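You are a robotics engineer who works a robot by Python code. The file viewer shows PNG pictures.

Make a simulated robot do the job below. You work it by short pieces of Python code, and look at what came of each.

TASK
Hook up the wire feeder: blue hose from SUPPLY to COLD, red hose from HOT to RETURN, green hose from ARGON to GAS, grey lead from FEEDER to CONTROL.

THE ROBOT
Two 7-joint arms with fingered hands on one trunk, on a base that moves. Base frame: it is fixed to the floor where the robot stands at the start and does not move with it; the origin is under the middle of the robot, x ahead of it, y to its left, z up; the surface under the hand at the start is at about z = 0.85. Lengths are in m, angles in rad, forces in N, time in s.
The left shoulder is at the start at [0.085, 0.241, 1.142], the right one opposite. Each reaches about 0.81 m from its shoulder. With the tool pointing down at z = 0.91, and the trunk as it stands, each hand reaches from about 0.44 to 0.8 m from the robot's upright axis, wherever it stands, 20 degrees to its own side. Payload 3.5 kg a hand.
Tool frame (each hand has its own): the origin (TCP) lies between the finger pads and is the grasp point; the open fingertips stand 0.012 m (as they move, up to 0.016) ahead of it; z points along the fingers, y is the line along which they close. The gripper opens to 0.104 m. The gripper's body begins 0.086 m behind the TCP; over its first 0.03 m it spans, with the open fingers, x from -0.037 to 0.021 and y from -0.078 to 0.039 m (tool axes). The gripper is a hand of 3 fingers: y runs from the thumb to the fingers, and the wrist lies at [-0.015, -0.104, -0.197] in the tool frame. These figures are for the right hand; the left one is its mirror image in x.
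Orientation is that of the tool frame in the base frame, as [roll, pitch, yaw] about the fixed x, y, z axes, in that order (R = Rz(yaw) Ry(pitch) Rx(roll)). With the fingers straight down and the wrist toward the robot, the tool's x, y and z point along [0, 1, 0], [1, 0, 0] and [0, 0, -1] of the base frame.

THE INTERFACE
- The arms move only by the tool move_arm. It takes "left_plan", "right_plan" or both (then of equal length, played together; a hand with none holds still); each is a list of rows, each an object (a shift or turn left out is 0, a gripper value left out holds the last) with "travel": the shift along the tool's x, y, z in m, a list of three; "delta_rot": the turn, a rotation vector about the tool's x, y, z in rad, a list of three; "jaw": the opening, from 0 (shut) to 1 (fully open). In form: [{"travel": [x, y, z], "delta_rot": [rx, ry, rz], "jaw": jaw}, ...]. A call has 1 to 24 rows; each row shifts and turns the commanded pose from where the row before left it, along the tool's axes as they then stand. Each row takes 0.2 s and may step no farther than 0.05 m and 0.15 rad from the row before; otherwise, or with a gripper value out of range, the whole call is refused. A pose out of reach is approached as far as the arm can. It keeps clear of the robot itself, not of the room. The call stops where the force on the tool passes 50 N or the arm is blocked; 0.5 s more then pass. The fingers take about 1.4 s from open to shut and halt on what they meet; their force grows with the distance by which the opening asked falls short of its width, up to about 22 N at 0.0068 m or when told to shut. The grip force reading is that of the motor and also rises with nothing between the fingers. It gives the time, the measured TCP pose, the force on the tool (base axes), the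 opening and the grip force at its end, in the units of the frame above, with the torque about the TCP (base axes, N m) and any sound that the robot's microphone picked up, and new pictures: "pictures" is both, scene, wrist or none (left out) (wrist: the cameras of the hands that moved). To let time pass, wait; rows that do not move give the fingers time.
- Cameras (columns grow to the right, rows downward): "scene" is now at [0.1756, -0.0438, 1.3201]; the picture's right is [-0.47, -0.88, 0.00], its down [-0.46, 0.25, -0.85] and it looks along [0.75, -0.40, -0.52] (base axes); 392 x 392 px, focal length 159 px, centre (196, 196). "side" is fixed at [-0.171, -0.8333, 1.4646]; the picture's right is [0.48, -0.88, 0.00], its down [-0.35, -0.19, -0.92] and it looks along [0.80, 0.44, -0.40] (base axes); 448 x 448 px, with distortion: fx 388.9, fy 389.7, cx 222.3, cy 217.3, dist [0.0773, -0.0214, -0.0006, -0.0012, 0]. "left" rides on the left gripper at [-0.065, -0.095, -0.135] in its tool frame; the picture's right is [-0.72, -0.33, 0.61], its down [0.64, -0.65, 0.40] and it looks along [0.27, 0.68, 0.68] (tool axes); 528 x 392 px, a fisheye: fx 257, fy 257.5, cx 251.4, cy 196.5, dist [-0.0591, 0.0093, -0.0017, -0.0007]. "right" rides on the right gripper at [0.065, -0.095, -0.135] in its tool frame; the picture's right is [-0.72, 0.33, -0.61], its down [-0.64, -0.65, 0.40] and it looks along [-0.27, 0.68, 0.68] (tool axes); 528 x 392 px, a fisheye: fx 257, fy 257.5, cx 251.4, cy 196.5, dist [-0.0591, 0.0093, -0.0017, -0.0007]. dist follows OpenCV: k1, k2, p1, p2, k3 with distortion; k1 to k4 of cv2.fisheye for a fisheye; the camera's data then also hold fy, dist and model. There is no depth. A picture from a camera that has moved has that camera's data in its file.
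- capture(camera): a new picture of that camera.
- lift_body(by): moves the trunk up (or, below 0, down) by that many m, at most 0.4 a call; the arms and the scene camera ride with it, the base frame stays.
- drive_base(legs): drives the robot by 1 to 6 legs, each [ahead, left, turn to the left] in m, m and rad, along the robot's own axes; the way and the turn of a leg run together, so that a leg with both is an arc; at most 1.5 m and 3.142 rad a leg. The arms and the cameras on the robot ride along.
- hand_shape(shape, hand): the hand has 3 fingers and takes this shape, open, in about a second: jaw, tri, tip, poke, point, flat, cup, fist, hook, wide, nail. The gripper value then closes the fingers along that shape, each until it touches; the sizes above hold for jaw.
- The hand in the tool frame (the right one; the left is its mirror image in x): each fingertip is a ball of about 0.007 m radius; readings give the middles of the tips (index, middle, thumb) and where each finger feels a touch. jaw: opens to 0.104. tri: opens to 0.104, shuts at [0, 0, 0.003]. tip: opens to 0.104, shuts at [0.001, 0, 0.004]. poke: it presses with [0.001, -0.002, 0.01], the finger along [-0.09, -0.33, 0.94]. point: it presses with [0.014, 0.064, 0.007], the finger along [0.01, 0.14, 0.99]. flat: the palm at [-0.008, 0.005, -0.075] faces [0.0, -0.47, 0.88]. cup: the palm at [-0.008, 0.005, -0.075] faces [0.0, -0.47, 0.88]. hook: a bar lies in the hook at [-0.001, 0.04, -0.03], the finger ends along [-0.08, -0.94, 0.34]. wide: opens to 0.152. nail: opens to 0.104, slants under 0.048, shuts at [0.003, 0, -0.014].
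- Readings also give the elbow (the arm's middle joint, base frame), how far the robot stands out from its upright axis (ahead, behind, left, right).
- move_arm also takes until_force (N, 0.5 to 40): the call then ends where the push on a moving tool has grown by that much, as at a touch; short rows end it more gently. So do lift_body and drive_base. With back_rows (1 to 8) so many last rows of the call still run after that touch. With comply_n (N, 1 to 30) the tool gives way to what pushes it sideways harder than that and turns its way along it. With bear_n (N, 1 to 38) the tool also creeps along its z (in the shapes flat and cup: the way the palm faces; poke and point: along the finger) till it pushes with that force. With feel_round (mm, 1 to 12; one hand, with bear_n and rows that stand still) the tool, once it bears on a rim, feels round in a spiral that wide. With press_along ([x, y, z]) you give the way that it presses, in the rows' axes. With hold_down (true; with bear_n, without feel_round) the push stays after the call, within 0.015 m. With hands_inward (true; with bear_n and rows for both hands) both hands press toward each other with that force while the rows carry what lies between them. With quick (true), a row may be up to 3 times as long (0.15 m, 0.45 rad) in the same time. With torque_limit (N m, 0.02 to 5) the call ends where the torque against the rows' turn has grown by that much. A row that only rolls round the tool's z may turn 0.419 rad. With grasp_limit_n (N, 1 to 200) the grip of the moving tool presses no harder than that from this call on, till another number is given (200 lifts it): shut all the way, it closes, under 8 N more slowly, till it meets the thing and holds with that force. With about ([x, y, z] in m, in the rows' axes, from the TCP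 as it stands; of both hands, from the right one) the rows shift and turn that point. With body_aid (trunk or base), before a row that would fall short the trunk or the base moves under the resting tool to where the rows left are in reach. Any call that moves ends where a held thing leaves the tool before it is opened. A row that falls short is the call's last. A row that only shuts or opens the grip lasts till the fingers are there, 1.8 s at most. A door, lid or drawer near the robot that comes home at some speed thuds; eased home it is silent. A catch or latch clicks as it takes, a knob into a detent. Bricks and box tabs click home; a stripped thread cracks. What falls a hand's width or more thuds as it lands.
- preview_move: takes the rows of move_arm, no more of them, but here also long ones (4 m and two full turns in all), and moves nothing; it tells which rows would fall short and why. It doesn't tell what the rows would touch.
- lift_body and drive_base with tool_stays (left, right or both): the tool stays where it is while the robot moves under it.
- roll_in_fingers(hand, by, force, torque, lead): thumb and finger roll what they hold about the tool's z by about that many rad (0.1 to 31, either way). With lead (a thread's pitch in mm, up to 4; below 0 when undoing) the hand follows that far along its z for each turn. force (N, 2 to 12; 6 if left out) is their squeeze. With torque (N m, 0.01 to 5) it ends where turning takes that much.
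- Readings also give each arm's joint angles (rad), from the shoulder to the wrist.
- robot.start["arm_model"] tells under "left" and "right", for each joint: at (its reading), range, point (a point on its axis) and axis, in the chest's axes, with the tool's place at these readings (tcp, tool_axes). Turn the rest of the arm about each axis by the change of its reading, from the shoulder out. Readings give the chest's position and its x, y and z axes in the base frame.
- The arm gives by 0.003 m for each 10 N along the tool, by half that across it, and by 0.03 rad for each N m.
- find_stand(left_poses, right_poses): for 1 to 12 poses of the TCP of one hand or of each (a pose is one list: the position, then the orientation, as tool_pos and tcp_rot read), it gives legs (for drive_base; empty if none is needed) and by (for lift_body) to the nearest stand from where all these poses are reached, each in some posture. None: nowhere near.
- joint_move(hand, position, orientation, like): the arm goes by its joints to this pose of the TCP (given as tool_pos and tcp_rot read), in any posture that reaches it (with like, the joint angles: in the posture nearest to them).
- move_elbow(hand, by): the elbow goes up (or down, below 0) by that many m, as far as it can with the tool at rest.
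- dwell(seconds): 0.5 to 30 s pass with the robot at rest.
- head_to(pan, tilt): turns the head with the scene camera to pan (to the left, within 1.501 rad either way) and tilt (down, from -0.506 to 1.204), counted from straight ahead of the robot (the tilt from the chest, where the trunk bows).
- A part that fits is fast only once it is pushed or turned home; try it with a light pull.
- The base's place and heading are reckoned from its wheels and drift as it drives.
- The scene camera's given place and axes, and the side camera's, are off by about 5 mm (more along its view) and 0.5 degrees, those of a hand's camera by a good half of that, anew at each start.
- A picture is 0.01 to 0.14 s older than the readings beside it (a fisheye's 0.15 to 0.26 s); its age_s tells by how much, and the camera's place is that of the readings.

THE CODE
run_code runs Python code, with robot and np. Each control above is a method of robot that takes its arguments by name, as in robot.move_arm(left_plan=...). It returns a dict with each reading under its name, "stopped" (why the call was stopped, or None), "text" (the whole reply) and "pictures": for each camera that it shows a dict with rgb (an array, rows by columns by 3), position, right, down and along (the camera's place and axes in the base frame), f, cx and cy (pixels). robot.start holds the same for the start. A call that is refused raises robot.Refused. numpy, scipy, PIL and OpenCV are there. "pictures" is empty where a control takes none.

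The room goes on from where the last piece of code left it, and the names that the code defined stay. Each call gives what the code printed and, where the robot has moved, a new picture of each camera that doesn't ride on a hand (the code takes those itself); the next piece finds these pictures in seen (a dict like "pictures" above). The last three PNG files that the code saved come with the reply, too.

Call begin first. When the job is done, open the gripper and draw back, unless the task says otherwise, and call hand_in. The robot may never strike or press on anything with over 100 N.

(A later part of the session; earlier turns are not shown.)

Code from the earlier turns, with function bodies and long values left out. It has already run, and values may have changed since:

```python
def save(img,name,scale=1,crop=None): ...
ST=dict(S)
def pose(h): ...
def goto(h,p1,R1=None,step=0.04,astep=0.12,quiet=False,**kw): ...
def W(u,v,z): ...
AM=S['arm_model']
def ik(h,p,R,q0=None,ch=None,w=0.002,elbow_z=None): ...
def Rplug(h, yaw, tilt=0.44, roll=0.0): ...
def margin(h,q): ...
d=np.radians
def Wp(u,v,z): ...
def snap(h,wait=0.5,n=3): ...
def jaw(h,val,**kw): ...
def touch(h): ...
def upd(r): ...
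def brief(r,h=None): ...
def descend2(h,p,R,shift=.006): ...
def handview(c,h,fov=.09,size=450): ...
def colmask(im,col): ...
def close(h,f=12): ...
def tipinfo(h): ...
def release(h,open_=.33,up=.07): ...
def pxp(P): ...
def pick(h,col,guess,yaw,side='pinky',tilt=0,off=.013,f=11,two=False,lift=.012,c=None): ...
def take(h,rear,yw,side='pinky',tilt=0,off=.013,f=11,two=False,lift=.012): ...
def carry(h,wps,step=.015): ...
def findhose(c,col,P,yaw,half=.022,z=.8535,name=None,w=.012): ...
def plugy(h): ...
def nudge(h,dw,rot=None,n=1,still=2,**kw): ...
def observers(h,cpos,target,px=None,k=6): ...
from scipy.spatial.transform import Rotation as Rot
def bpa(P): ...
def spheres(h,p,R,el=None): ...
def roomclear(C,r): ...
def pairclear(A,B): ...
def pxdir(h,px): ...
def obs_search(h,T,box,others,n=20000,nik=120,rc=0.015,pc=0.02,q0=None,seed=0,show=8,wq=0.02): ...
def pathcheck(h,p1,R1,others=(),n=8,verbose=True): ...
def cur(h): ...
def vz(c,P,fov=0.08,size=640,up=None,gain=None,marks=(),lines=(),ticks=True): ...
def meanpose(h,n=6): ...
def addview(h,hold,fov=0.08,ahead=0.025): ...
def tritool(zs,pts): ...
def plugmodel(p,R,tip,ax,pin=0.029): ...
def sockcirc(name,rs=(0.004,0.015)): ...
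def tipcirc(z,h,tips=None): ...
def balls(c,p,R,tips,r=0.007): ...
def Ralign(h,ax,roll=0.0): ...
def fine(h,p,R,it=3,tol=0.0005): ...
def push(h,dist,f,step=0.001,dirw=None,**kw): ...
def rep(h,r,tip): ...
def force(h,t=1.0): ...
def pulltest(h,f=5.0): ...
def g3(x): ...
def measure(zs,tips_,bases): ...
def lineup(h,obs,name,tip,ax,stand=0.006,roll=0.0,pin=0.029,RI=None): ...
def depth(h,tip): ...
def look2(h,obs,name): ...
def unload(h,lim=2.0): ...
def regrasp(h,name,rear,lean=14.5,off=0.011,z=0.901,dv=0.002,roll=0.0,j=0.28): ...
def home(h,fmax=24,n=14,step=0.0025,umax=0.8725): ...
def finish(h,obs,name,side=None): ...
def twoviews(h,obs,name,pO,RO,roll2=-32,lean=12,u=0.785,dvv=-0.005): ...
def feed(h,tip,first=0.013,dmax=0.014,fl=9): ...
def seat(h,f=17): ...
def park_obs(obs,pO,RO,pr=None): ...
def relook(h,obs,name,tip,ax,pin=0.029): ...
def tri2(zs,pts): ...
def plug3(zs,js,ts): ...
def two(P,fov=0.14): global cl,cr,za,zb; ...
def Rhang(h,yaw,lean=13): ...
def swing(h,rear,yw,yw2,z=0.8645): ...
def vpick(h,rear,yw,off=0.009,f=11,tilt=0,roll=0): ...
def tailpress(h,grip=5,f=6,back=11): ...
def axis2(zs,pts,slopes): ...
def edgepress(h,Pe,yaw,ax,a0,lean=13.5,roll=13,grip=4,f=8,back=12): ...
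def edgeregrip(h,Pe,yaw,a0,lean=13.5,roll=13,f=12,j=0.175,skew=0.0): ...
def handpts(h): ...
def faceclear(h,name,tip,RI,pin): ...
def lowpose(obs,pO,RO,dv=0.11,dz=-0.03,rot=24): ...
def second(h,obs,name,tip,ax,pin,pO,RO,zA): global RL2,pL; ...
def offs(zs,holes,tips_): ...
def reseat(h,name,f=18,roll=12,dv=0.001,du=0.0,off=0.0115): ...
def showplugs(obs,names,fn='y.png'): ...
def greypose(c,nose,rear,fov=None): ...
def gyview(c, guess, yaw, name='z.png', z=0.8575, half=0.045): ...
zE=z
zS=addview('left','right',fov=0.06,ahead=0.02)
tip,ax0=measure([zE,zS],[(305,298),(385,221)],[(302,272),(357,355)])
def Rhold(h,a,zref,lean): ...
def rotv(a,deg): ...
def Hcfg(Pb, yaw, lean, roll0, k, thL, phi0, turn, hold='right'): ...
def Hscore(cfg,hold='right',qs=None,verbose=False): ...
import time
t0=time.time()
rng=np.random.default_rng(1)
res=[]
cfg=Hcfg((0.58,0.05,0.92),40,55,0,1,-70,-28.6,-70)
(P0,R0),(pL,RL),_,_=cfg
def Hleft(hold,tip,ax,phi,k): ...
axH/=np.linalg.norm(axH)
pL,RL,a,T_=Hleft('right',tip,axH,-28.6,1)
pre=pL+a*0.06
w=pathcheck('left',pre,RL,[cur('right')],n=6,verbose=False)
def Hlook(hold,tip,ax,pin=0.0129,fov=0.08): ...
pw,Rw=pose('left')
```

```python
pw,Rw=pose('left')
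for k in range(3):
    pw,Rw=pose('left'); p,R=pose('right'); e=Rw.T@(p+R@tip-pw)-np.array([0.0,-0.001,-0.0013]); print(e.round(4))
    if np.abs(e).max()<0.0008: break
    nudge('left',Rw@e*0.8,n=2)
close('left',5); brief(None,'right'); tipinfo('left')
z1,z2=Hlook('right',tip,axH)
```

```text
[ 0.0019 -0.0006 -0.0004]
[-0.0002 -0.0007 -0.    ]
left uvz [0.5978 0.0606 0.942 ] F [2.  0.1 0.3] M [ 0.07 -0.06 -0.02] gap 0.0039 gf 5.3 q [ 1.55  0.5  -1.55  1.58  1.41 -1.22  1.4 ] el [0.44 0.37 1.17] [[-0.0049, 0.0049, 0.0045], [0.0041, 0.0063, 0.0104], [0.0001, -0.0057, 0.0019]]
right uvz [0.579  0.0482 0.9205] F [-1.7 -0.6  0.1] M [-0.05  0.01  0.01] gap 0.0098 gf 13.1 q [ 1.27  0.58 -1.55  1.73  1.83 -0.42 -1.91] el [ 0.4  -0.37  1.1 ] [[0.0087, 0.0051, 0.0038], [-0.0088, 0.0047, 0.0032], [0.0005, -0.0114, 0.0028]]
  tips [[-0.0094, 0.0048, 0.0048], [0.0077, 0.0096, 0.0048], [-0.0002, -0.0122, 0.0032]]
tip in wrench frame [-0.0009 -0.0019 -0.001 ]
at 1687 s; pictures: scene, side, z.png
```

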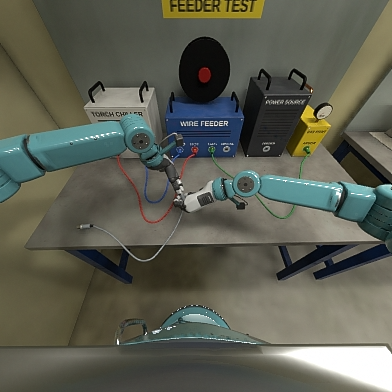

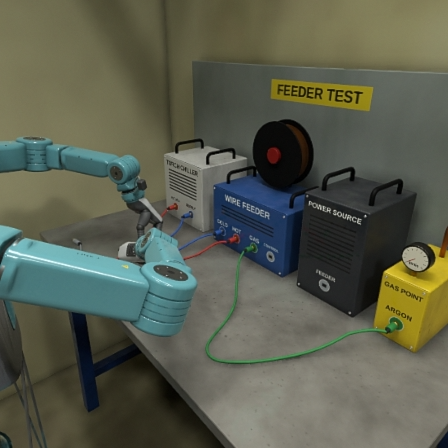

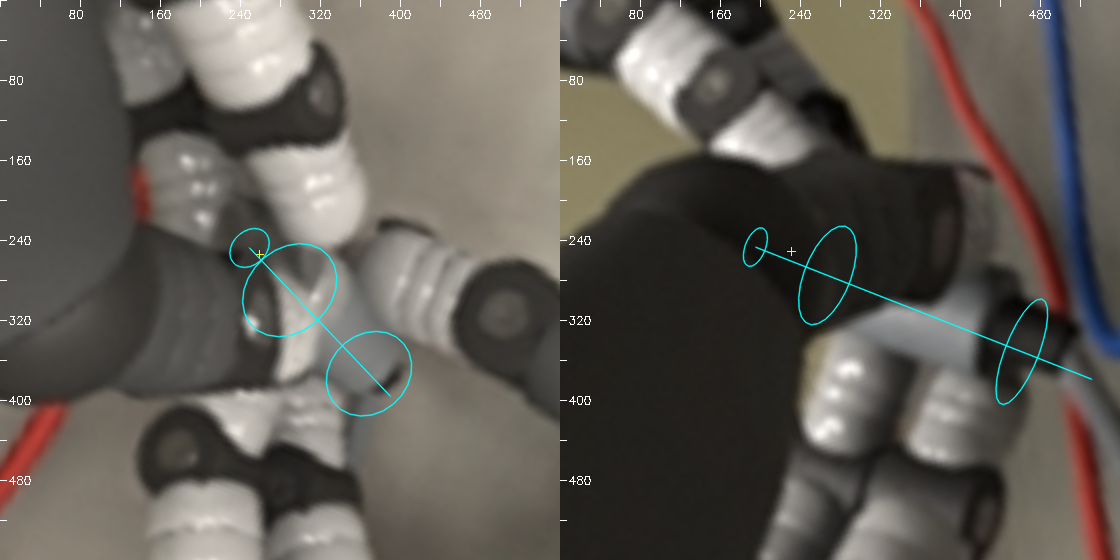

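```python
jaw('left',0.27); pw,Rw=pose('left'); goto('left',pw-Rw[:,2]*0.045,Rw,step=0.008)
t0=time.time(); res=[]
import itertools
combos=list(itertools.product([0.05,0.0],[0.92,0.935],[30,45,60],[45,55],[-60,-40,-20,0,15],[0,2],[-70,-45]))
rng.shuffle(combos)
for v_,z_,yw_,ln_,r0,k_,th in combos:
    if time.time()-t0>60: break
    if (k_==0 and r0<-10) or (k_==2 and r0>-10): continue
    par=((0.58,v_,z_),yw_,ln_,r0,k_,th); cfg=Hcfg(*par,-28.6,-70)
    if min(roomclear(*spheres(h,*x)) for h,x in zip(('right','left','left','right'),cfg))<0.015: continue
    s=Hscore(cfg)
    if s and s[2]>0.0: res.append((par,s))
res.sort(key=lambda x:-x[1][0]); print(len(res))
for par,s in res[:14]: print([np.round(x,2).tolist() for x in par],'m %.2f rc %.3f pc %.3f'%s[:3],s[3][0].round(1),s[3][1].round(1),s[3][2].round(1))
print(AM['left']['range'])
```

```text
left uvz [0.6153 0.0772 0.9785] F [-0.  -1.3 -0.2] M [ 0.03 -0.01 -0.02] gap 0.0306 gf 0.1 q [ 1.62  0.52 -1.53  1.52  1.5  -1.27  1.31] el [0.43 0.38 1.19] 
92
[[0.58, 0.05, 0.94], 60, 45, -60, 2, -45] m 0.54 rc 0.047 pc 0.030 [ 1.1  0.3 -1.5  2.   0.3 -1.3 -0.8] [ 1.6  0.4 -1.6  1.4  1.6 -1.5  2.1] [ 1.5  0.7 -1.5  1.7  1.4 -1.   1.5]
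[[0.58, 0.05, 0.92], 60, 55, -60, 2, -45] m 0.49 rc 0.034 pc 0.030 [ 0.8  0.3 -1.3  2.  -0.  -1.2 -0.9] [ 1.6  0.4 -1.6  1.5  1.5 -1.5  2.2] [ 1.6  0.6 -1.6  1.8  1.2 -1.1  1.7]
[[0.58, 0.0, 0.92], 45, 55, -60, 2, -70] m 0.48 rc 0.026 pc 0.025 [ 0.9  0.3 -1.4  2.  -0.1 -1.4 -0.7] [ 1.6  0.2 -1.6  1.3  1.5 -1.5  1.9] [ 1.4  0.5 -1.5  1.6  1.5 -0.9  0.8]
[[0.58, 0.0, 0.92], 45, 45, -60, 2, -70] m 0.48 rc 0.025 pc 0.025 [ 1.1  0.3 -1.5  2.   0.2 -1.5 -0.6] [ 1.6  0.2 -1.6  1.2  1.6 -1.5  1.8] [ 1.3  0.5 -1.3  1.4  1.6 -0.9  0.6]
[[0.58, 0.05, 0.94], 45, 55, -60, 2, -45] m 0.48 rc 0.049 pc 0.030 [ 1.   0.2 -1.5  1.9 -0.1 -1.5 -0.6] [ 1.7  0.3 -1.6  1.4  1.5 -1.5  1.9] [ 1.6  0.6 -1.5  1.7  1.4 -1.1  1.3]
[[0.58, 0.05, 0.94], 60, 55, -60, 2, -70] m 0.47 rc 0.041 pc 0.025 [ 0.9  0.3 -1.3  2.   0.  -1.2 -0.9] [ 1.7  0.4 -1.6  1.5  1.5 -1.5  2.2] [ 1.5  0.7 -1.6  1.8  1.3 -0.8  1.2]
[[0.58, 0.05, 0.94], 45, 45, -60, 2, -45] m 0.46 rc 0.047 pc 0.030 [ 1.2  0.1 -1.6  1.9  0.2 -1.5 -0.5] [ 1.6  0.4 -1.6  1.3  1.7 -1.5  1.8] [ 1.5  0.6 -1.4  1.5  1.6 -1.1  1.1]
[[0.58, 0.0, 0.94], 45, 55, -60, 2, -70] m 0.45 rc 0.041 pc 0.025 [ 0.9  0.3 -1.4  2.1 -0.1 -1.4 -0.7] [ 1.7  0.2 -1.6  1.3  1.5 -1.5  1.9] [ 1.4  0.5 -1.4  1.6  1.5 -0.9  0.8]
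[[0.58, 0.0, 0.92], 45, 55, -60, 2, -45] m 0.43 rc 0.034 pc 0.030 [ 0.9  0.3 -1.4  2.  -0.1 -1.4 -0.7] [ 1.6  0.2 -1.6  1.3  1.5 -1.5  1.9] [ 1.5  0.4 -1.6  1.6  1.4 -1.1  1.3]
[[0.58, 0.0, 0.92], 45, 45, -60, 2, -45] m 0.43 rc 0.032 pc 0.030 [ 1.1  0.3 -1.5  2.   0.2 -1.5 -0.6] [ 1.6  0.2 -1.6  1.2  1.6 -1.5  1.8] [ 1.4  0.5 -1.5  1.5  1.5 -1.1  1.2]
[[0.58, 0.0, 0.92], 60, 55, -60, 2, -70] m 0.42 rc 0.026 pc 0.025 [ 0.7  0.4 -1.2  2.1  0.  -1.1 -1. ] [ 1.6  0.2 -1.6  1.4  1.5 -1.5  2.2] [ 1.5  0.6 -1.6  1.8  1.2 -0.8  1.3]
[[0.58, 0.0, 0.92], 60, 45, -60, 2, -70] m 0.41 rc 0.025 pc 0.025 [ 1.   0.4 -1.4  2.1  0.2 -1.3 -0.9] [ 1.6  0.3 -1.6  1.3  1.6 -1.4  2.1] [ 1.4  0.6 -1.5  1.7  1.4 -0.7  1.1]
[[0.58, 0.0, 0.94], 45, 45, -60, 2, -45] m 0.40 rc 0.047 pc 0.030 [ 1.1  0.3 -1.5  2.   0.2 -1.5 -0.6] [ 1.6  0.2 -1.6  1.2  1.6 -1.5  1.8] [ 1.5  0.5 -1.5  1.5  1.5 -1.1  1.2]
[[0.58, 0.0, 0.94], 45, 55, -60, 2, -45] m 0.40 rc 0.049 pc 0.030 [ 0.9  0.3 -1.4  2.1 -0.1 -1.4 -0.7] [ 1.7  0.2 -1.6  1.3  1.5 -1.5  1.9] [ 1.6  0.4 -1.6  1.6  1.4 -1.1  1.3]
[[-1.15192, 2.96706], [-0.40143, 2.56563], [-2.56563, 2.56563], [0.03491, 2.51327], [-2.86234, 2.86234], [-2.00713, 2.00713], [-3.00197, 3.00197]]
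at 1690 s; pictures: scene, side
```

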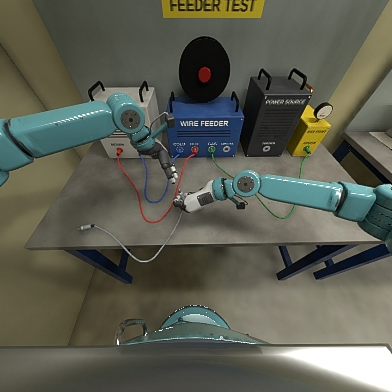

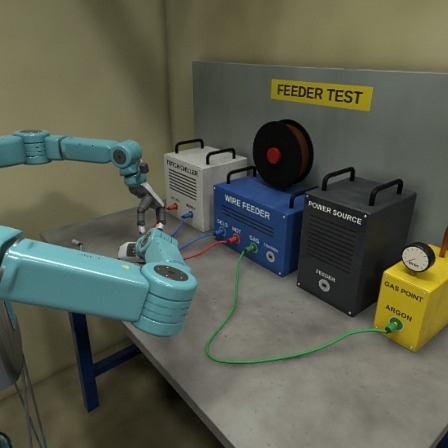

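```python
tip=np.array([-0.0325,-0.0028,0.0036])
cfg=Hcfg((0.58,0.05,0.925),58,48,-60,2,-45,-28.6,-70); s=Hscore(cfg); print(s[:3],[q.round(2) for q in s[3]])
(P0,R0),(pL,RL),(_,RL2_),_=cfg; a=-R0[:,0]
pw,Rw=pose('left'); goto('left',pw+W(0.0,0.08,0.05),Rw,quiet=True)
print(pathcheck('right',P0,R0,[cur('left')],n=6))
goto('right',P0,R0,step=0.012,astep=0.06)
pL,RL,a,T_=Hleft('right',tip,axH,-28.6,2); Rv=rotv(a,-55)@RL
w=pathcheck('left',pL+a*0.06,Rv,[cur('right')],n=6,verbose=False); print(w); assert w>0.015
goto('left',pL+a*0.06,Rv,step=0.025,quiet=True); goto('left',pL+a*0.025,Rv,step=0.008)
zA,_=Hlook('right',tip,axH,fov=0.06)
goto('left',pL+a*0.025,RL,step=0.008,astep=0.08)
zB,_=Hlook('right',tip,axH,fov=0.06)
save(np.hstack([zA['im'],zB['im']]),'z.png'); save(np.hstack([zA['raw'],zB['raw']]),'y.png')
```

```text
(0.5353119815383005, np.float64(0.03720324798491892), np.float64(0.030011979325195403)) [array([ 1.03,  0.25, -1.42,  1.96,  0.15, -1.33, -0.8 ]), array([ 1.62,  0.4 , -1.6 ,  1.43,  1.59, -1.47,  2.07]), array([ 1.51,  0.65, -1.56,  1.72,  1.38, -1.01,  1.51]), array([ 1.16,  0.55, -1.52,  1.97,  0.55, -0.6 , -1.06])]
0.17 [0.58  0.048 0.921] e 0.000 m 0.68 rc 0.053 pc 0.108 [ 1.21  0.57 -1.47  1.83  1.26 -0.49 -1.42] [ 0.39 -0.37  1.09]
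0.33 [0.58  0.049 0.922] e 0.000 m 0.61 rc 0.052 pc 0.107 [ 1.12  0.53 -1.38  1.91  0.89 -0.66 -1.15] [ 0.39 -0.36  1.07]
0.50 [0.58  0.049 0.923] e 0.000 m 0.55 rc 0.051 pc 0.107 [ 1.08  0.48 -1.35  1.96  0.63 -0.84 -0.99] [ 0.38 -0.34  1.05]
0.67 [0.58  0.049 0.923] e 0.000 m 0.53 rc 0.048 pc 0.104 [ 1.05  0.41 -1.36  1.99  0.44 -1.01 -0.89] [ 0.39 -0.32  1.04]
0.83 [0.58  0.05  0.924] e 0.000 m 0.53 rc 0.042 pc 0.102 [ 1.04  0.33 -1.39  1.98  0.28 -1.17 -0.83] [ 0.39 -0.3   1.03]
1.00 [0.58  0.05  0.925] e 0.000 m 0.56 rc 0.037 pc 0.101 [ 1.03  0.25 -1.43  1.95  0.15 -1.33 -0.79] [ 0.39 -0.27  1.03]
0.03720324798491892
right uvz [0.5799 0.0509 0.9234] F [ 0.6  1.  -0.4] M [ 0.01 -0.01 -0.03] gap 0.009 gf 12.8 q [ 1.21  0.26 -1.61  1.96  0.2  -1.3  -0.6 ] el [ 0.42 -0.28  1.07] [[0.0078, 0.0052, 0.004], [-0.0085, 0.0053, 0.0043], [-0.0012, -0.0113, 0.0026]]
0.06020437780972441
left uvz [0.6041 0.0811 0.9636] F [-0.5 -0.7 -0.8] M [ 0.01 -0.01  0.03] gap 0.0306 gf 0.0 q [ 1.47  0.72 -1.48  1.72  1.45 -0.96  1.26] el [0.4  0.43 1.16] 
tip in wrench frame [-0.0027 -0.0008  0.0228]
left uvz [0.6021 0.0782 0.9686] F [-0.1 -0.2 -0.1] M [0.03 0.01 0.01] gap 0.0306 gf 0.1 q [ 1.63  0.42 -1.56  1.4   1.61 -1.53  2.01] el [0.45 0.35 1.19] 
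tip in wrench frame [-0.0004  0.0022  0.0234]
at 1702 s; pictures: scene, side, z.png, y.png
```

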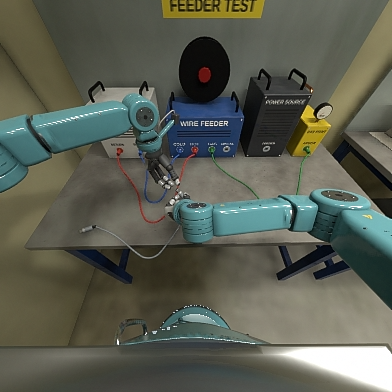

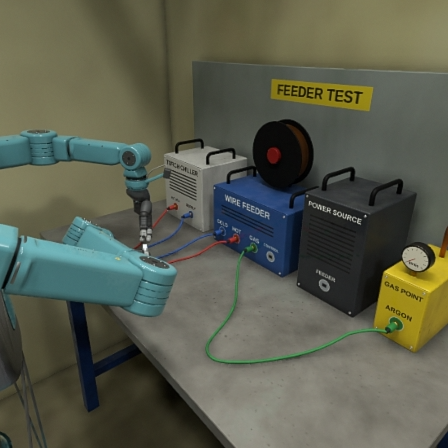

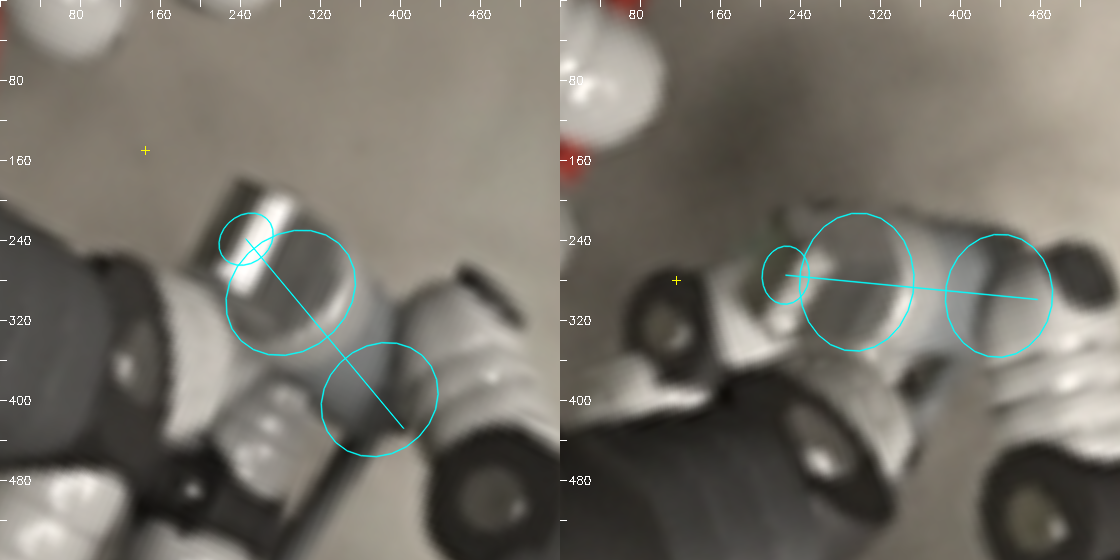

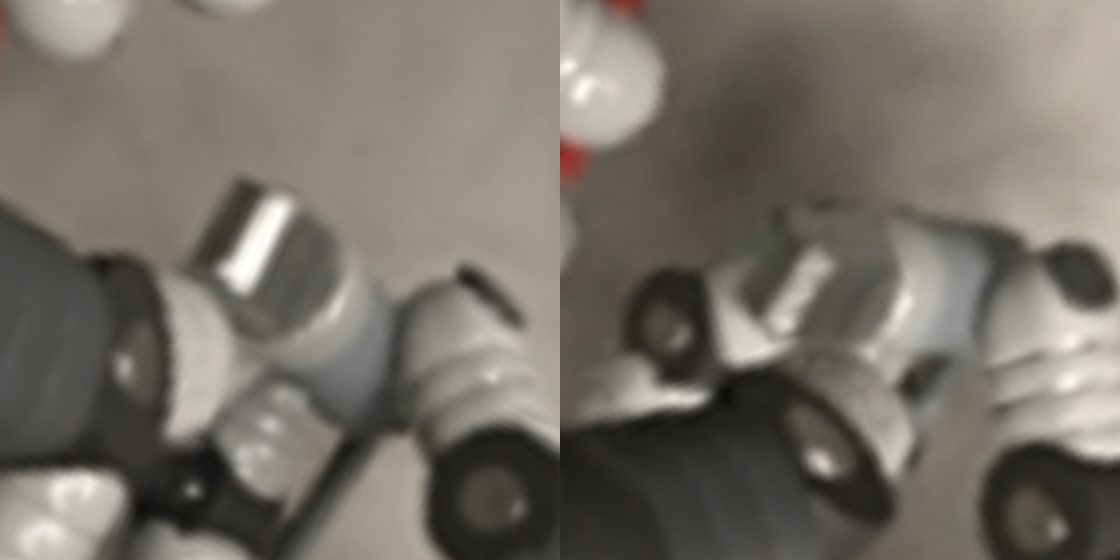

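```python
tipL,e=tritool([zA,zB],[(238,229),(219,274)]); print(tipL.round(4),e)
tipL=0.6*tipL+0.4*tip
def Hgo(hold,tipL,RL,want=np.array([0,-0.0005,-0.001])):
    wr='left' if hold=='right' else 'right'
    p,R=pose(hold); T_=p+R@tipL; goto(wr,T_-RL@want,RL,step=0.002,until_force=2,quiet=True)
    for k in range(4):
        pw,Rw=pose(wr); p,R=pose(hold); e=Rw.T@(p+R@tipL-pw)-want; print(e.round(4))
        if np.abs(e).max()<0.0008: break
        nudge(wr,Rw@e*0.7,n=2)
Hgo('right',tipL,RL)
close('left',5); brief(None,'right'); tipinfo('left')
z1,z2=Hlook('right',tipL,axH)
```

```text
[-0.0341 -0.0029  0.0038] [np.float64(0.28), np.float64(0.28)]
[-0.0008 -0.0013 -0.0019]
[ 0.0019 -0.0003 -0.0007]
[-0.0007  0.0003 -0.    ]
left uvz [0.5943 0.0669 0.9477] F [0.1 0.4 0.3] M [0.   0.04 0.  ] gap 0.0013 gf 3.5 q [ 1.6   0.4  -1.57  1.42  1.58 -1.5   2.05] el [0.45 0.34 1.18] [[-0.0091, 0.0043, 0.0045], [0.0021, 0.0036, 0.0022], [0.0002, -0.0034, 0.0027]]
right uvz [0.5798 0.0509 0.9235] F [-0.1 -0.1  0.4] M [ 0.03 -0.01 -0.03] gap 0.0083 gf 13.4 q [ 1.2   0.26 -1.61  1.95  0.2  -1.29 -0.6 ] el [ 0.42 -0.27  1.07] [[0.01, 0.0047, 0.0042], [-0.008, 0.0046, 0.0037], [0.0003, -0.0107, 0.0029]]
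  tips [[-0.009, 0.0059, 0.0041], [0.0091, 0.0037, 0.0039], [-0.0004, -0.0106, 0.002]]
tip in wrench frame [-0.0006 -0.0016 -0.0013]
at 1714 s; pictures: scene, side, z.png
```

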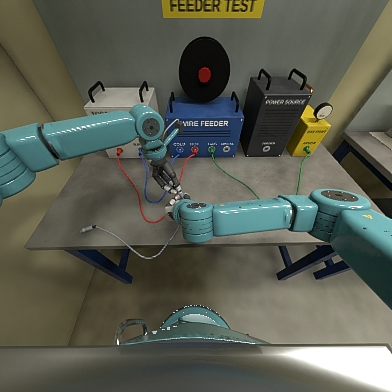

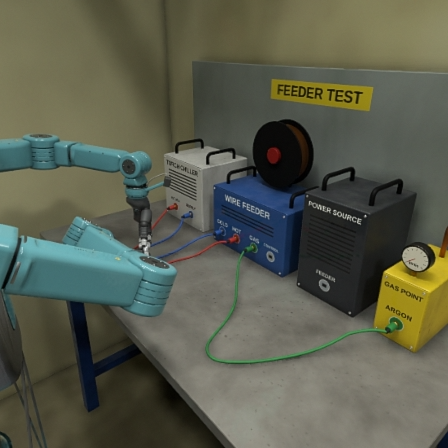

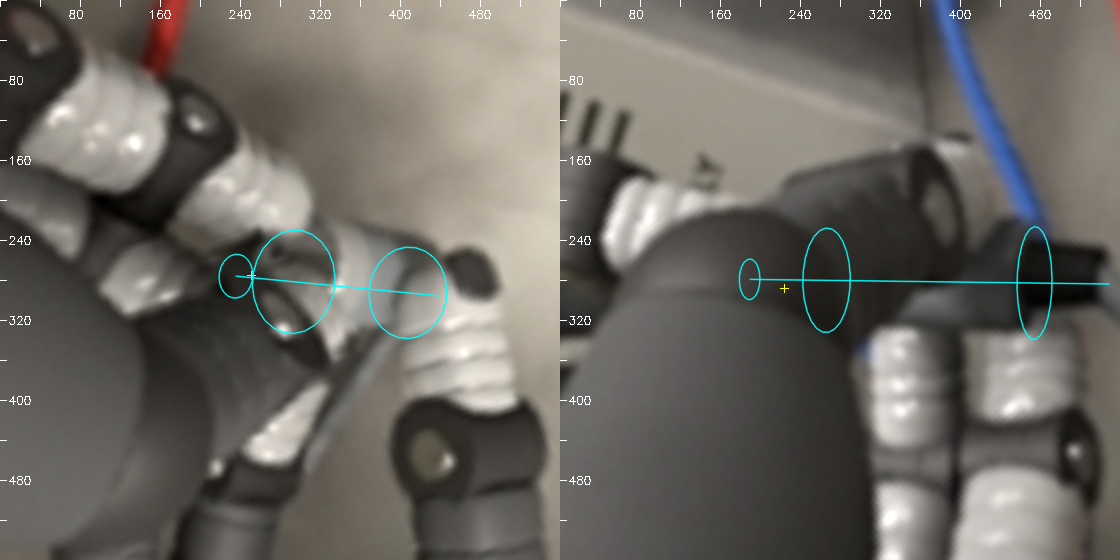

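```python
jaw('left',0.27); pw,Rw=pose('left'); goto('left',pw-Rw[:,2]*0.02,Rw,step=0.008,quiet=True); goto('left',pw-Rw[:,2]*0.08,Rw,step=0.02)
upd(robot.hand_shape(shape='tip',hand='left')); jaw('left',0.2); tipinfo('left')
pL,RL,a,T_=Hleft('right',tipL,axH,-28.6,2)
goto('left',pL+a*0.018,RL,step=0.012)
z1,z2=Hlook('right',tipL,axH); tipinfo('left'); save(z1['c']['rgb'],'b.png',2)
```

```text
left uvz [0.6258 0.1126 1.0065] F [0.2 0.4 1.2] M [ 0.03 -0.01 -0.01] gap 0.0295 gf 0.1 q [ 1.71  0.46 -1.54  1.32  1.67 -1.61  1.9 ] el [0.45 0.36 1.21] 
  tips [[-0.0002, 0.0167, 0.0042], [0.0097, -0.0043, -0.0472], [0.0001, -0.0181, 0.0035]]
left uvz [0.5991 0.074  0.9591] F [-0.1  0.3 -0.2] M [-0.    0.01  0.  ] gap 0.018 gf 0.0 q [ 1.62  0.42 -1.56  1.43  1.6  -1.52  2.04] el [0.45 0.35 1.19] 
tip in wrench frame [-0.0007 -0.0002  0.0129]
  tips [[-0.0003, 0.0182, 0.004], [0.0097, -0.0043, -0.0472], [0.0012, -0.0194, 0.0033]]
at 1723 s; pictures: scene, side, z.png, b.png
```

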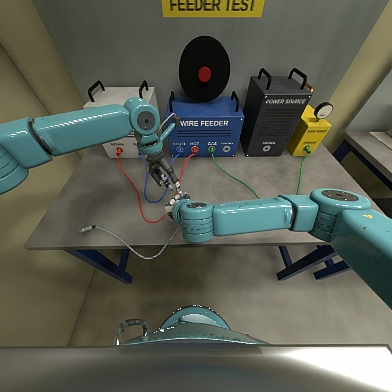

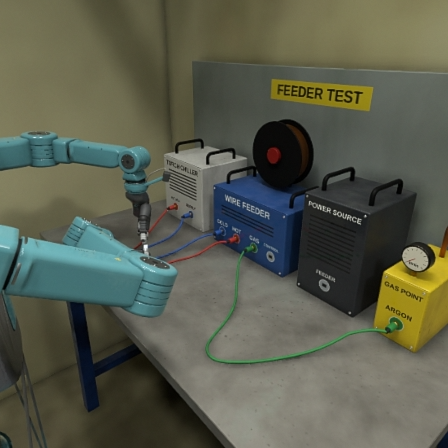

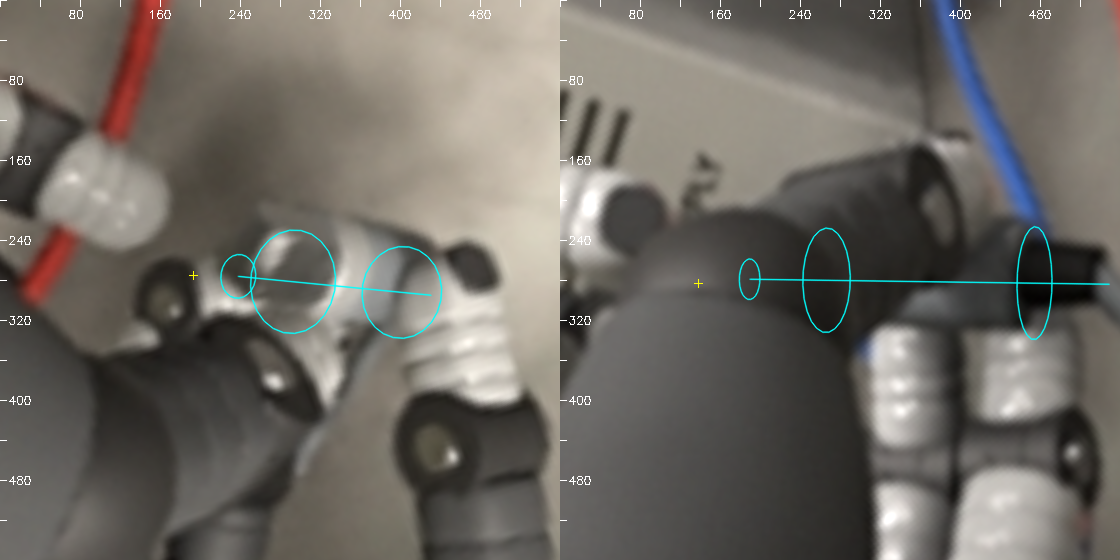

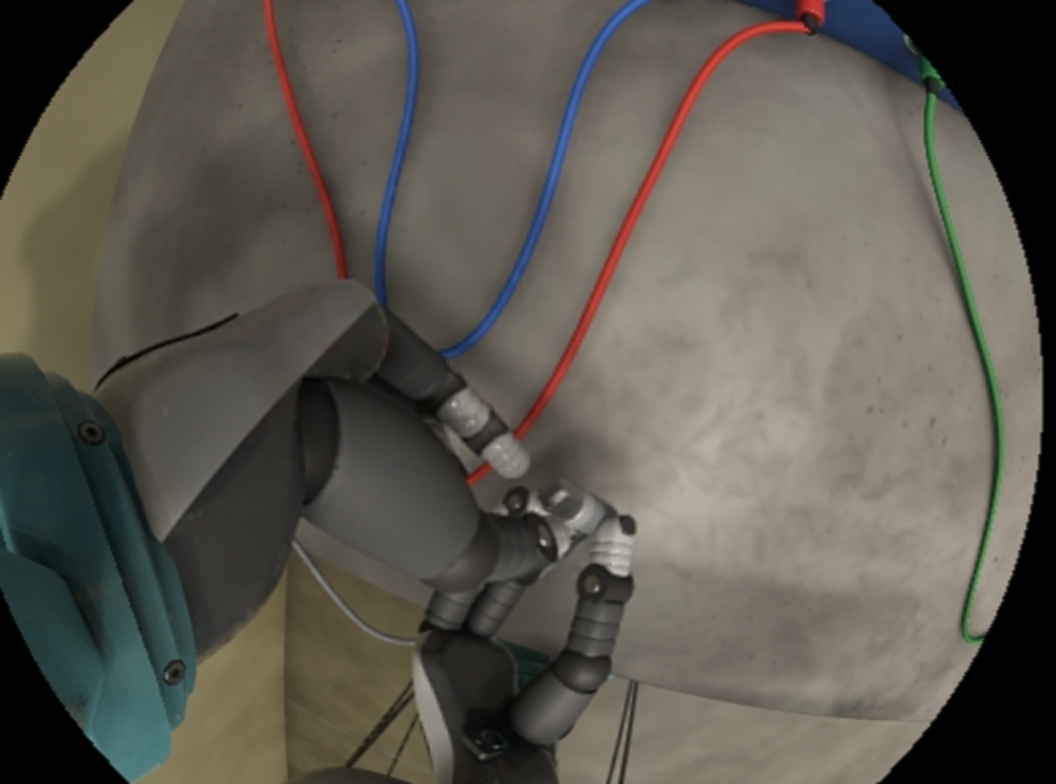

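```python
goto('left',pL+a*0.025,RL,step=0.008,quiet=True)
zB,_=Hlook('right',tipL,axH,fov=0.06)
goto('left',pL+a*0.025,rotv(a,-55)@RL,step=0.008,astep=0.08)
zA,_=Hlook('right',tipL,axH,fov=0.06)
save(np.hstack([zA['im'],zB['im']]),'z.png'); save(np.hstack([zA['raw'],zB['raw']]),'y.png'); brief(None,'right'); tipinfo('right')
```

```text
tip in wrench frame [ 0.0001 -0.0016  0.0246]
left uvz [0.6049 0.0801 0.9667] F [-0.1  0.3  0.6] M [-0.01 -0.02  0.03] gap 0.018 gf 0.0 q [ 1.47  0.71 -1.45  1.7   1.46 -0.98  1.23] el [0.41 0.43 1.16] 
tip in wrench frame [ 0.0002 -0.0011  0.0236]
right uvz [0.5798 0.051  0.9234] F [-0.  -0.2 -0.2] M [-0.01 -0.01 -0.03] gap 0.0086 gf 13.4 q [ 1.21  0.26 -1.61  1.96  0.2  -1.3  -0.6 ] el [ 0.42 -0.28  1.07] [[0.0087, 0.0048, 0.0036], [-0.0092, 0.005, 0.0057], [0.0006, -0.0112, 0.0035]]
  tips [[0.0083, 0.0089, 0.0043], [-0.0096, 0.0105, 0.0038], [-0.0001, -0.0164, 0.0028]]
at 1729 s; pictures: scene, side, z.png, y.png
```

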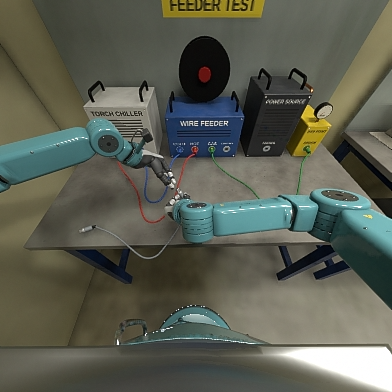

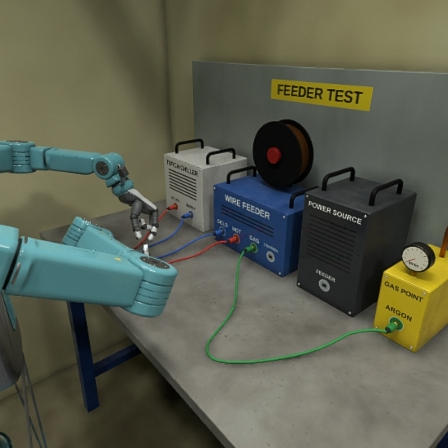

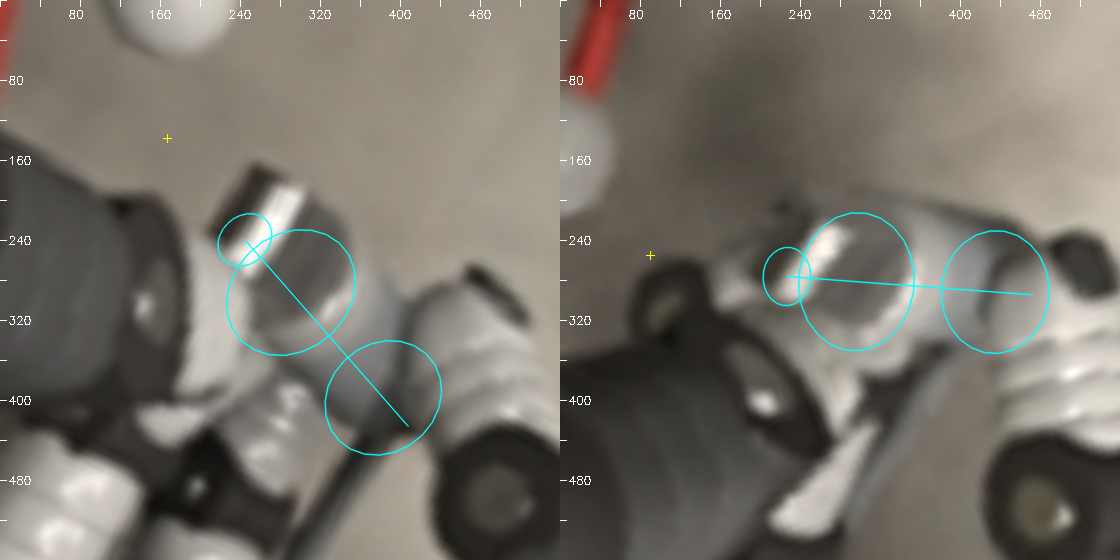

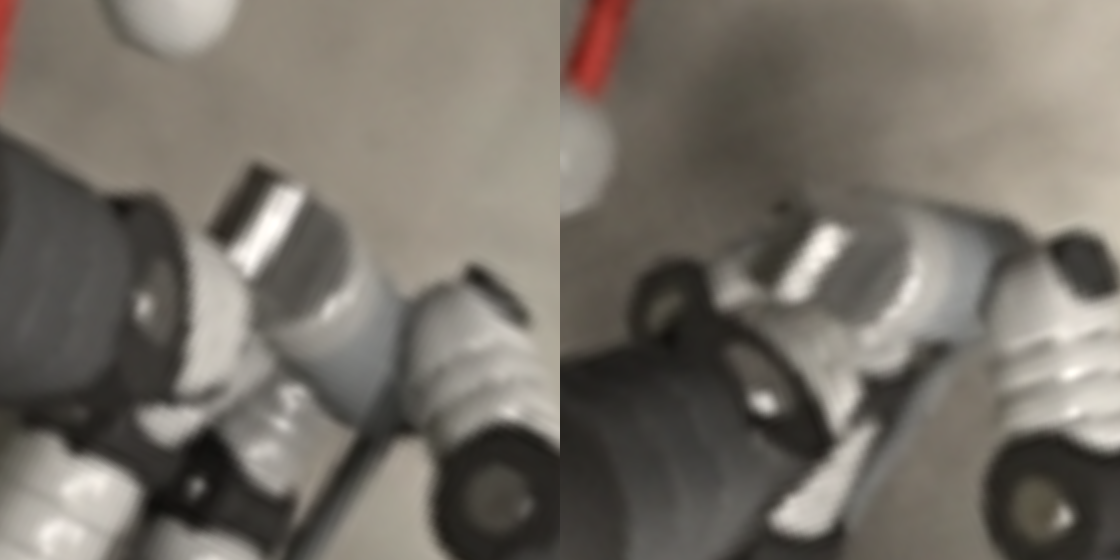

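```python
tipL2,e=tritool([zA,zB],[(250,212),(230,250)]); print(tipL2.round(4),e)
tipL2[0]=0.5*(tipL2[0]+tipL[0])
axH=np.array([-1,0,0.09]);axH/=np.linalg.norm(axH)
pL,RL,a,T_=Hleft('right',tipL2,axH,-28.6,2)
goto('left',pL+a*0.02,RL,step=0.008,astep=0.08,quiet=True)
Hgo('right',tipL2,RL,want=np.array([0,-0.0007,-0.0015]))
close('left',6); brief(None,'right'); tipinfo('left')
z1,z2=Hlook('right',tipL2,axH)
```

```text
[-0.0342 -0.0035  0.0064] [np.float64(0.09), np.float64(0.09)]
[0.0005 0.0008 0.0003]
[-0.0014 -0.0003 -0.0013]
[-0.0003 -0.0003  0.0009]
[ 0.0009 -0.0001  0.001 ]
left uvz [0.5972 0.064  0.9468] F [-0.1  0.9  0. ] M [ 0.01 -0.04  0.02] gap 0.0 gf 6.1 q [ 1.6   0.36 -1.57  1.32  1.64 -1.53  1.95] el [0.45 0.33 1.18] [[-0.001, 0.0034, 0.0054], None, [0.0005, -0.005, 0.003]]
right uvz [0.5798 0.0509 0.9237] F [ 0.2 -0.8  0.8] M [ 0.02 -0.05 -0.01] gap 0.0086 gf 13.0 q [ 1.21  0.26 -1.61  1.96  0.2  -1.3  -0.6 ] el [ 0.42 -0.28  1.07] [[0.009, 0.0055, 0.0037], [-0.0091, 0.0052, 0.0048], [-0.0004, -0.0115, 0.0025]]
  tips [[-0.002, 0.0078, 0.0051], [0.0094, -0.0041, -0.0529], [0.0003, -0.0101, 0.0033]]
tip in wrench frame [ 0.0007 -0.0011 -0.0033]
at 1741 s; pictures: scene, side, z.png
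```

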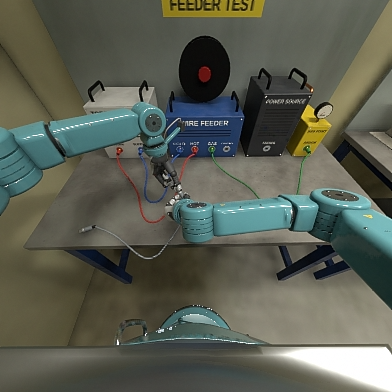

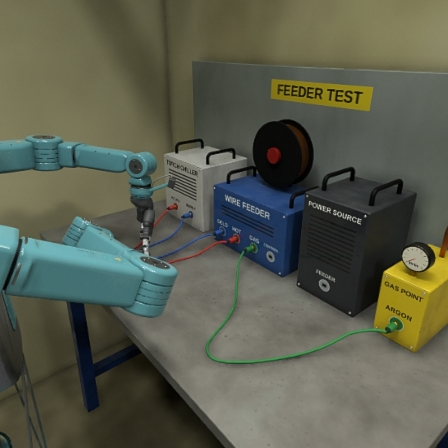

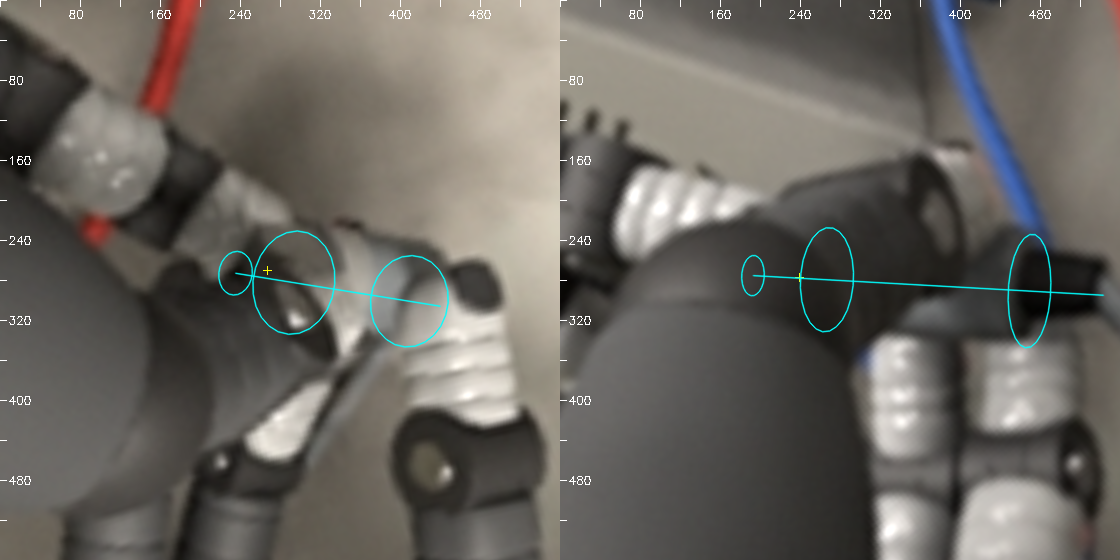

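```python
close('left',14); tipinfo('left')
if ST['left_grip_force']>10 and ST['left_touch'][0] and ST['left_touch'][2]:
    pw,Rw=pose('left'); p,R=pose('right'); tipW=Rw.T@(p+R@tipL2-pw); axW=Rw.T@R@axH
    jaw('right',0.17); upd(robot.dwell(seconds=0.5)); brief(None); tipinfo('left'); tipinfo('right')
z1,z2=Hlook('right',tipL2,axH)
```

```text
left uvz [0.6005 0.0655 0.9479] F [ 4.7 -0.1  0.2] M [ 0.04 -0.06  0.04] gap 0.0 gf 13.9 q [ 1.6   0.36 -1.57  1.32  1.63 -1.53  1.95] el [0.45 0.33 1.18] [[-0.0005, 0.0044, 0.0062], None, [0.0006, -0.005, 0.0023]]
  tips [[-0.0008, 0.0063, 0.0052], [0.0091, -0.0019, -0.0585], [0.0023, -0.0099, 0.0026]]
left uvz [0.5983 0.0664 0.9465] F [0.7 0.6 0.4] M [0.02 0.02 0.  ] gap 0.0007 gf 14.1 q [ 1.6   0.36 -1.57  1.32  1.64 -1.53  1.94] el [0.45 0.33 1.18] [[-0.0019, 0.0041, 0.0049], None, [-0.0013, -0.0043, 0.0034]]
right uvz [0.5792 0.0512 0.9244] F [-0.5 -0.5  0.3] M [-0.05 -0.   -0.02] gap 0.0176 gf 0.0 q [ 1.21  0.26 -1.61  1.96  0.2  -1.3  -0.6 ] el [ 0.42 -0.28  1.07] [None, None, [0.0003, -0.011, 0.0063]]
  tips [[-0.0012, 0.008, 0.0048], [0.0091, -0.0019, -0.0585], [-0.0024, -0.0088, 0.0035]]
  tips [[0.0082, 0.015, 0.0036], [-0.009, 0.0162, 0.0032], [0.0002, -0.0167, 0.0025]]
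tip in wrench frame [ 0.0013 -0.0023 -0.0014]
at 1745 s; pictures: scene, side, z.png
```

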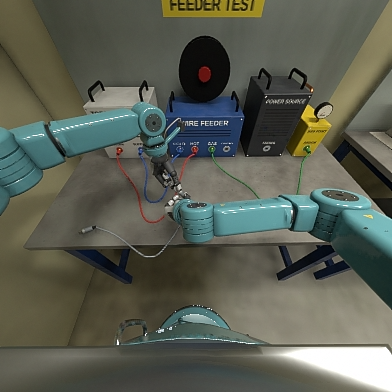

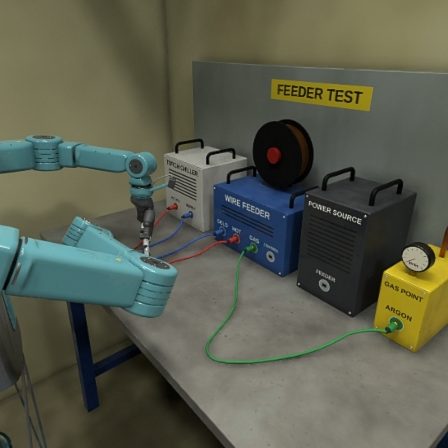

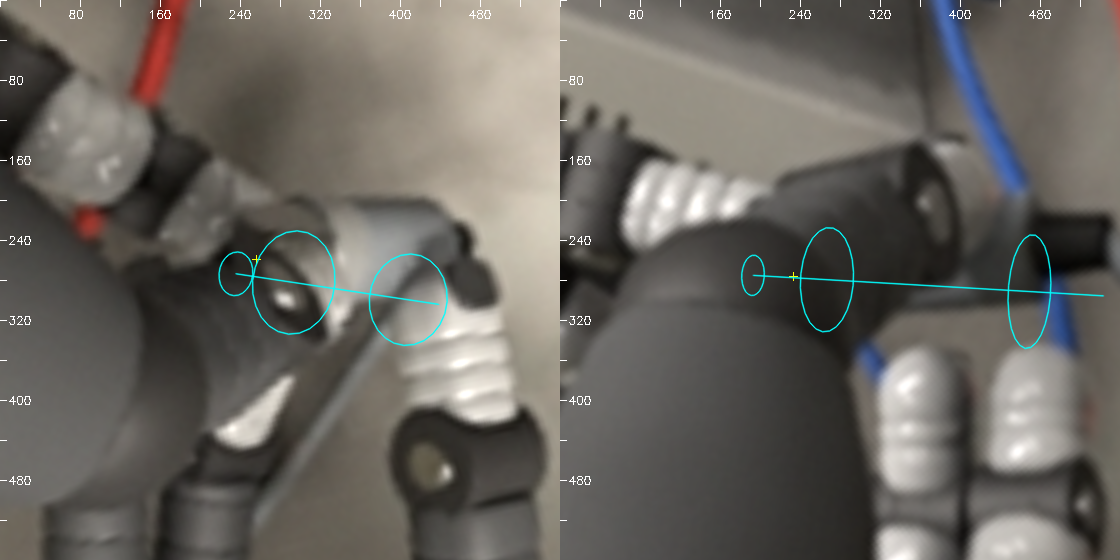

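```python
jaw('right',0.30)
p,R=pose('right'); a=R@axH; up0=-R[:,2]; up0-=a*(up0@a); up0/=np.linalg.norm(up0)
goto('right',p-R[:,2]*0.024,R,step=0.006,quiet=True)
pw,Rw=pose('left'); Rw2=rotv(a,-45)@Rw
longW=Rw.T@rotv(a,-28.6)@up0     # pin's long axis in the left tool frame
goto('left',pw,Rw2,astep=0.05)
zref=-rotv(a,25)@up0; R1=Rhold('right',a,zref,d(13.5))
p1=pw-a*0.031-R1[:,2]*0.028
print(pathcheck('right',p1,R1,[],n=3))
goto('right',p1,R1,step=0.006,astep=0.06)
def Hlook2(hold,fov=0.07):
    wr='left' if hold=='right' else 'right'
    c1=snap(wr); c2=snap(hold); p,R=c2['ttool']; pw,Rw=c1['ttool']; C=pw+Rw[:,2]*0.026
    z1=vz(c1,C,fov=fov,size=560,up=-Rw[:,2]); z2=vz(c2,C,fov=fov,size=560,up=-Rw[:,2])
    z1['tp']=(p,R); z2['tp']=(p,R); save(np.hstack([z1['im'],z2['im']]),'z.png'); return z1,z2
z1,z2=Hlook2('right'); tipinfo('left')
```

```text
left uvz [0.5982 0.0651 0.9483] F [-0.9 -0.1 -1. ] M [0.01 0.01 0.01] gap 0.0006 gf 14.3 q [ 1.47  0.62 -1.48  1.62  1.48 -1.08  1.37] el [0.42 0.4  1.15] [[-0.0012, 0.0029, 0.0038], None, [-0.0005, -0.0055, 0.0029]]
0.33 [0.559 0.05  0.934] e 0.000 m 0.43 rc 0.050 pc 1.000 [ 1.21  0.37 -1.6   2.08  0.26 -1.16 -0.64] [ 0.41 -0.31  1.07]
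0.67 [0.56  0.045 0.935] e 0.000 m 0.42 rc 0.056 pc 1.000 [ 1.24  0.48 -1.59  2.09  0.36 -0.91 -0.71] [ 0.4  -0.34  1.09]
1.00 [0.561 0.041 0.936] e 0.000 m 0.44 rc 0.061 pc 1.000 [ 1.3   0.58 -1.64  2.07  0.5  -0.65 -0.81] [ 0.4  -0.37  1.1 ]
0.05043453949459986
right uvz [0.5603 0.0402 0.9356] F [-0.2  0.5  0.2] M [ 0.03 -0.04  0.  ] gap 0.0315 gf 0.0 q [ 1.28  0.58 -1.62  2.07  0.5  -0.66 -0.83] el [ 0.4  -0.37  1.1 ] 
  tips [[-0.0012, 0.0067, 0.0047], [0.0091, -0.0019, -0.0585], [-0.0009, -0.0107, 0.0027]]
at 1754 s; pictures: scene, side, z.png
```

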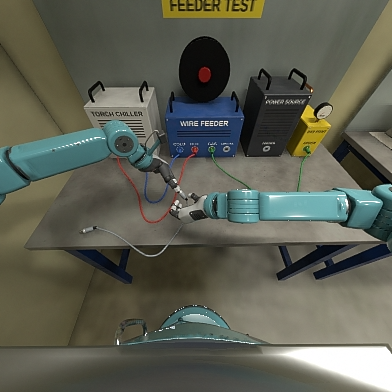

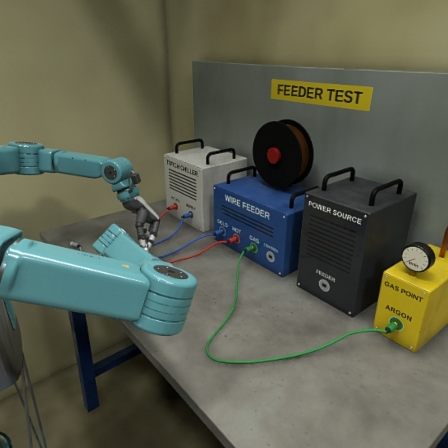

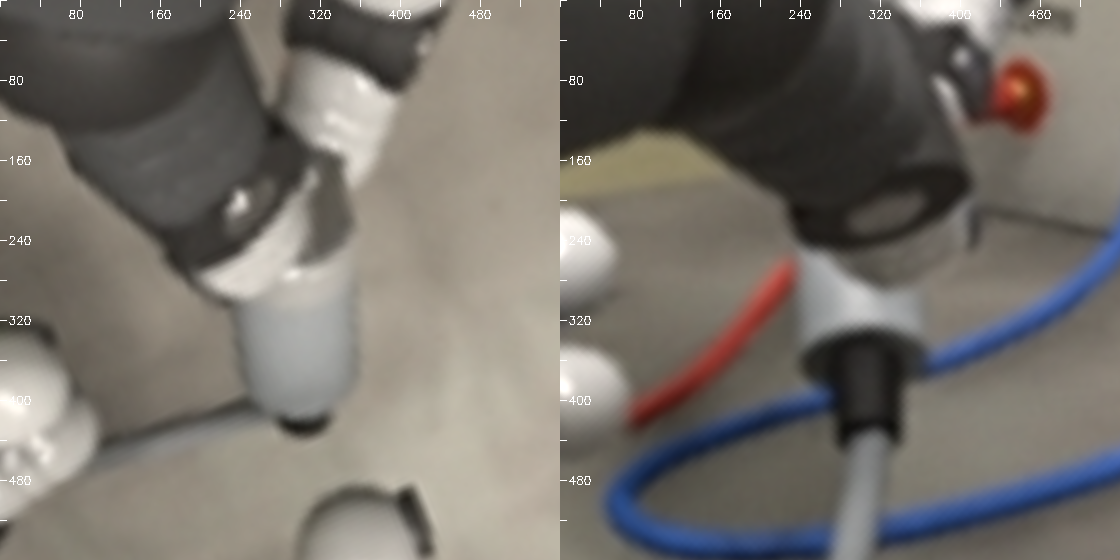

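```python
def Hplug(zs,rears,slopes):
    p,R=zs[0]['tp']; X,e=tritool(zs,rears); ns=[]
    for z,(x,y),s in zip(zs,rears,slopes):
        o,r1=z['toray'](x,y); o,r2=z['toray'](x+100*s,y-100); n=np.cross(r1,r2); ns.append(n/np.linalg.norm(n))
    a=np.cross(*ns); print('plane angle',np.degrees(np.arcsin(np.linalg.norm(a))).round(0)); a/=np.linalg.norm(a)
    if a[2]<0: a=-a
    print('rear in hold',X.round(4),e,'axis in hold',(R.T@a).round(3)); return p+R@X,a
Xr,aP=Hplug([z1,z2],[(301,373),(304,358)],[-0.055,-0.06])
pw,Rw=pose('left'); print('rear in wrench',(Rw.T@(Xr-pw)).round(4),(Rw.T@aP).round(3),'long',longW.round(3))
```

```text
plane angle 5.0
rear in hold [ 0.0066 -0.006   0.0229] [np.float64(0.49), np.float64(0.49)] axis in hold [-0.987  0.006  0.158]
rear in wrench [-0.0052 -0.002   0.0404] [-0.003 -0.072 -0.997] long [ 1.    -0.005  0.002]
at 1754 s; pictures: none, as the robot has not moved
```

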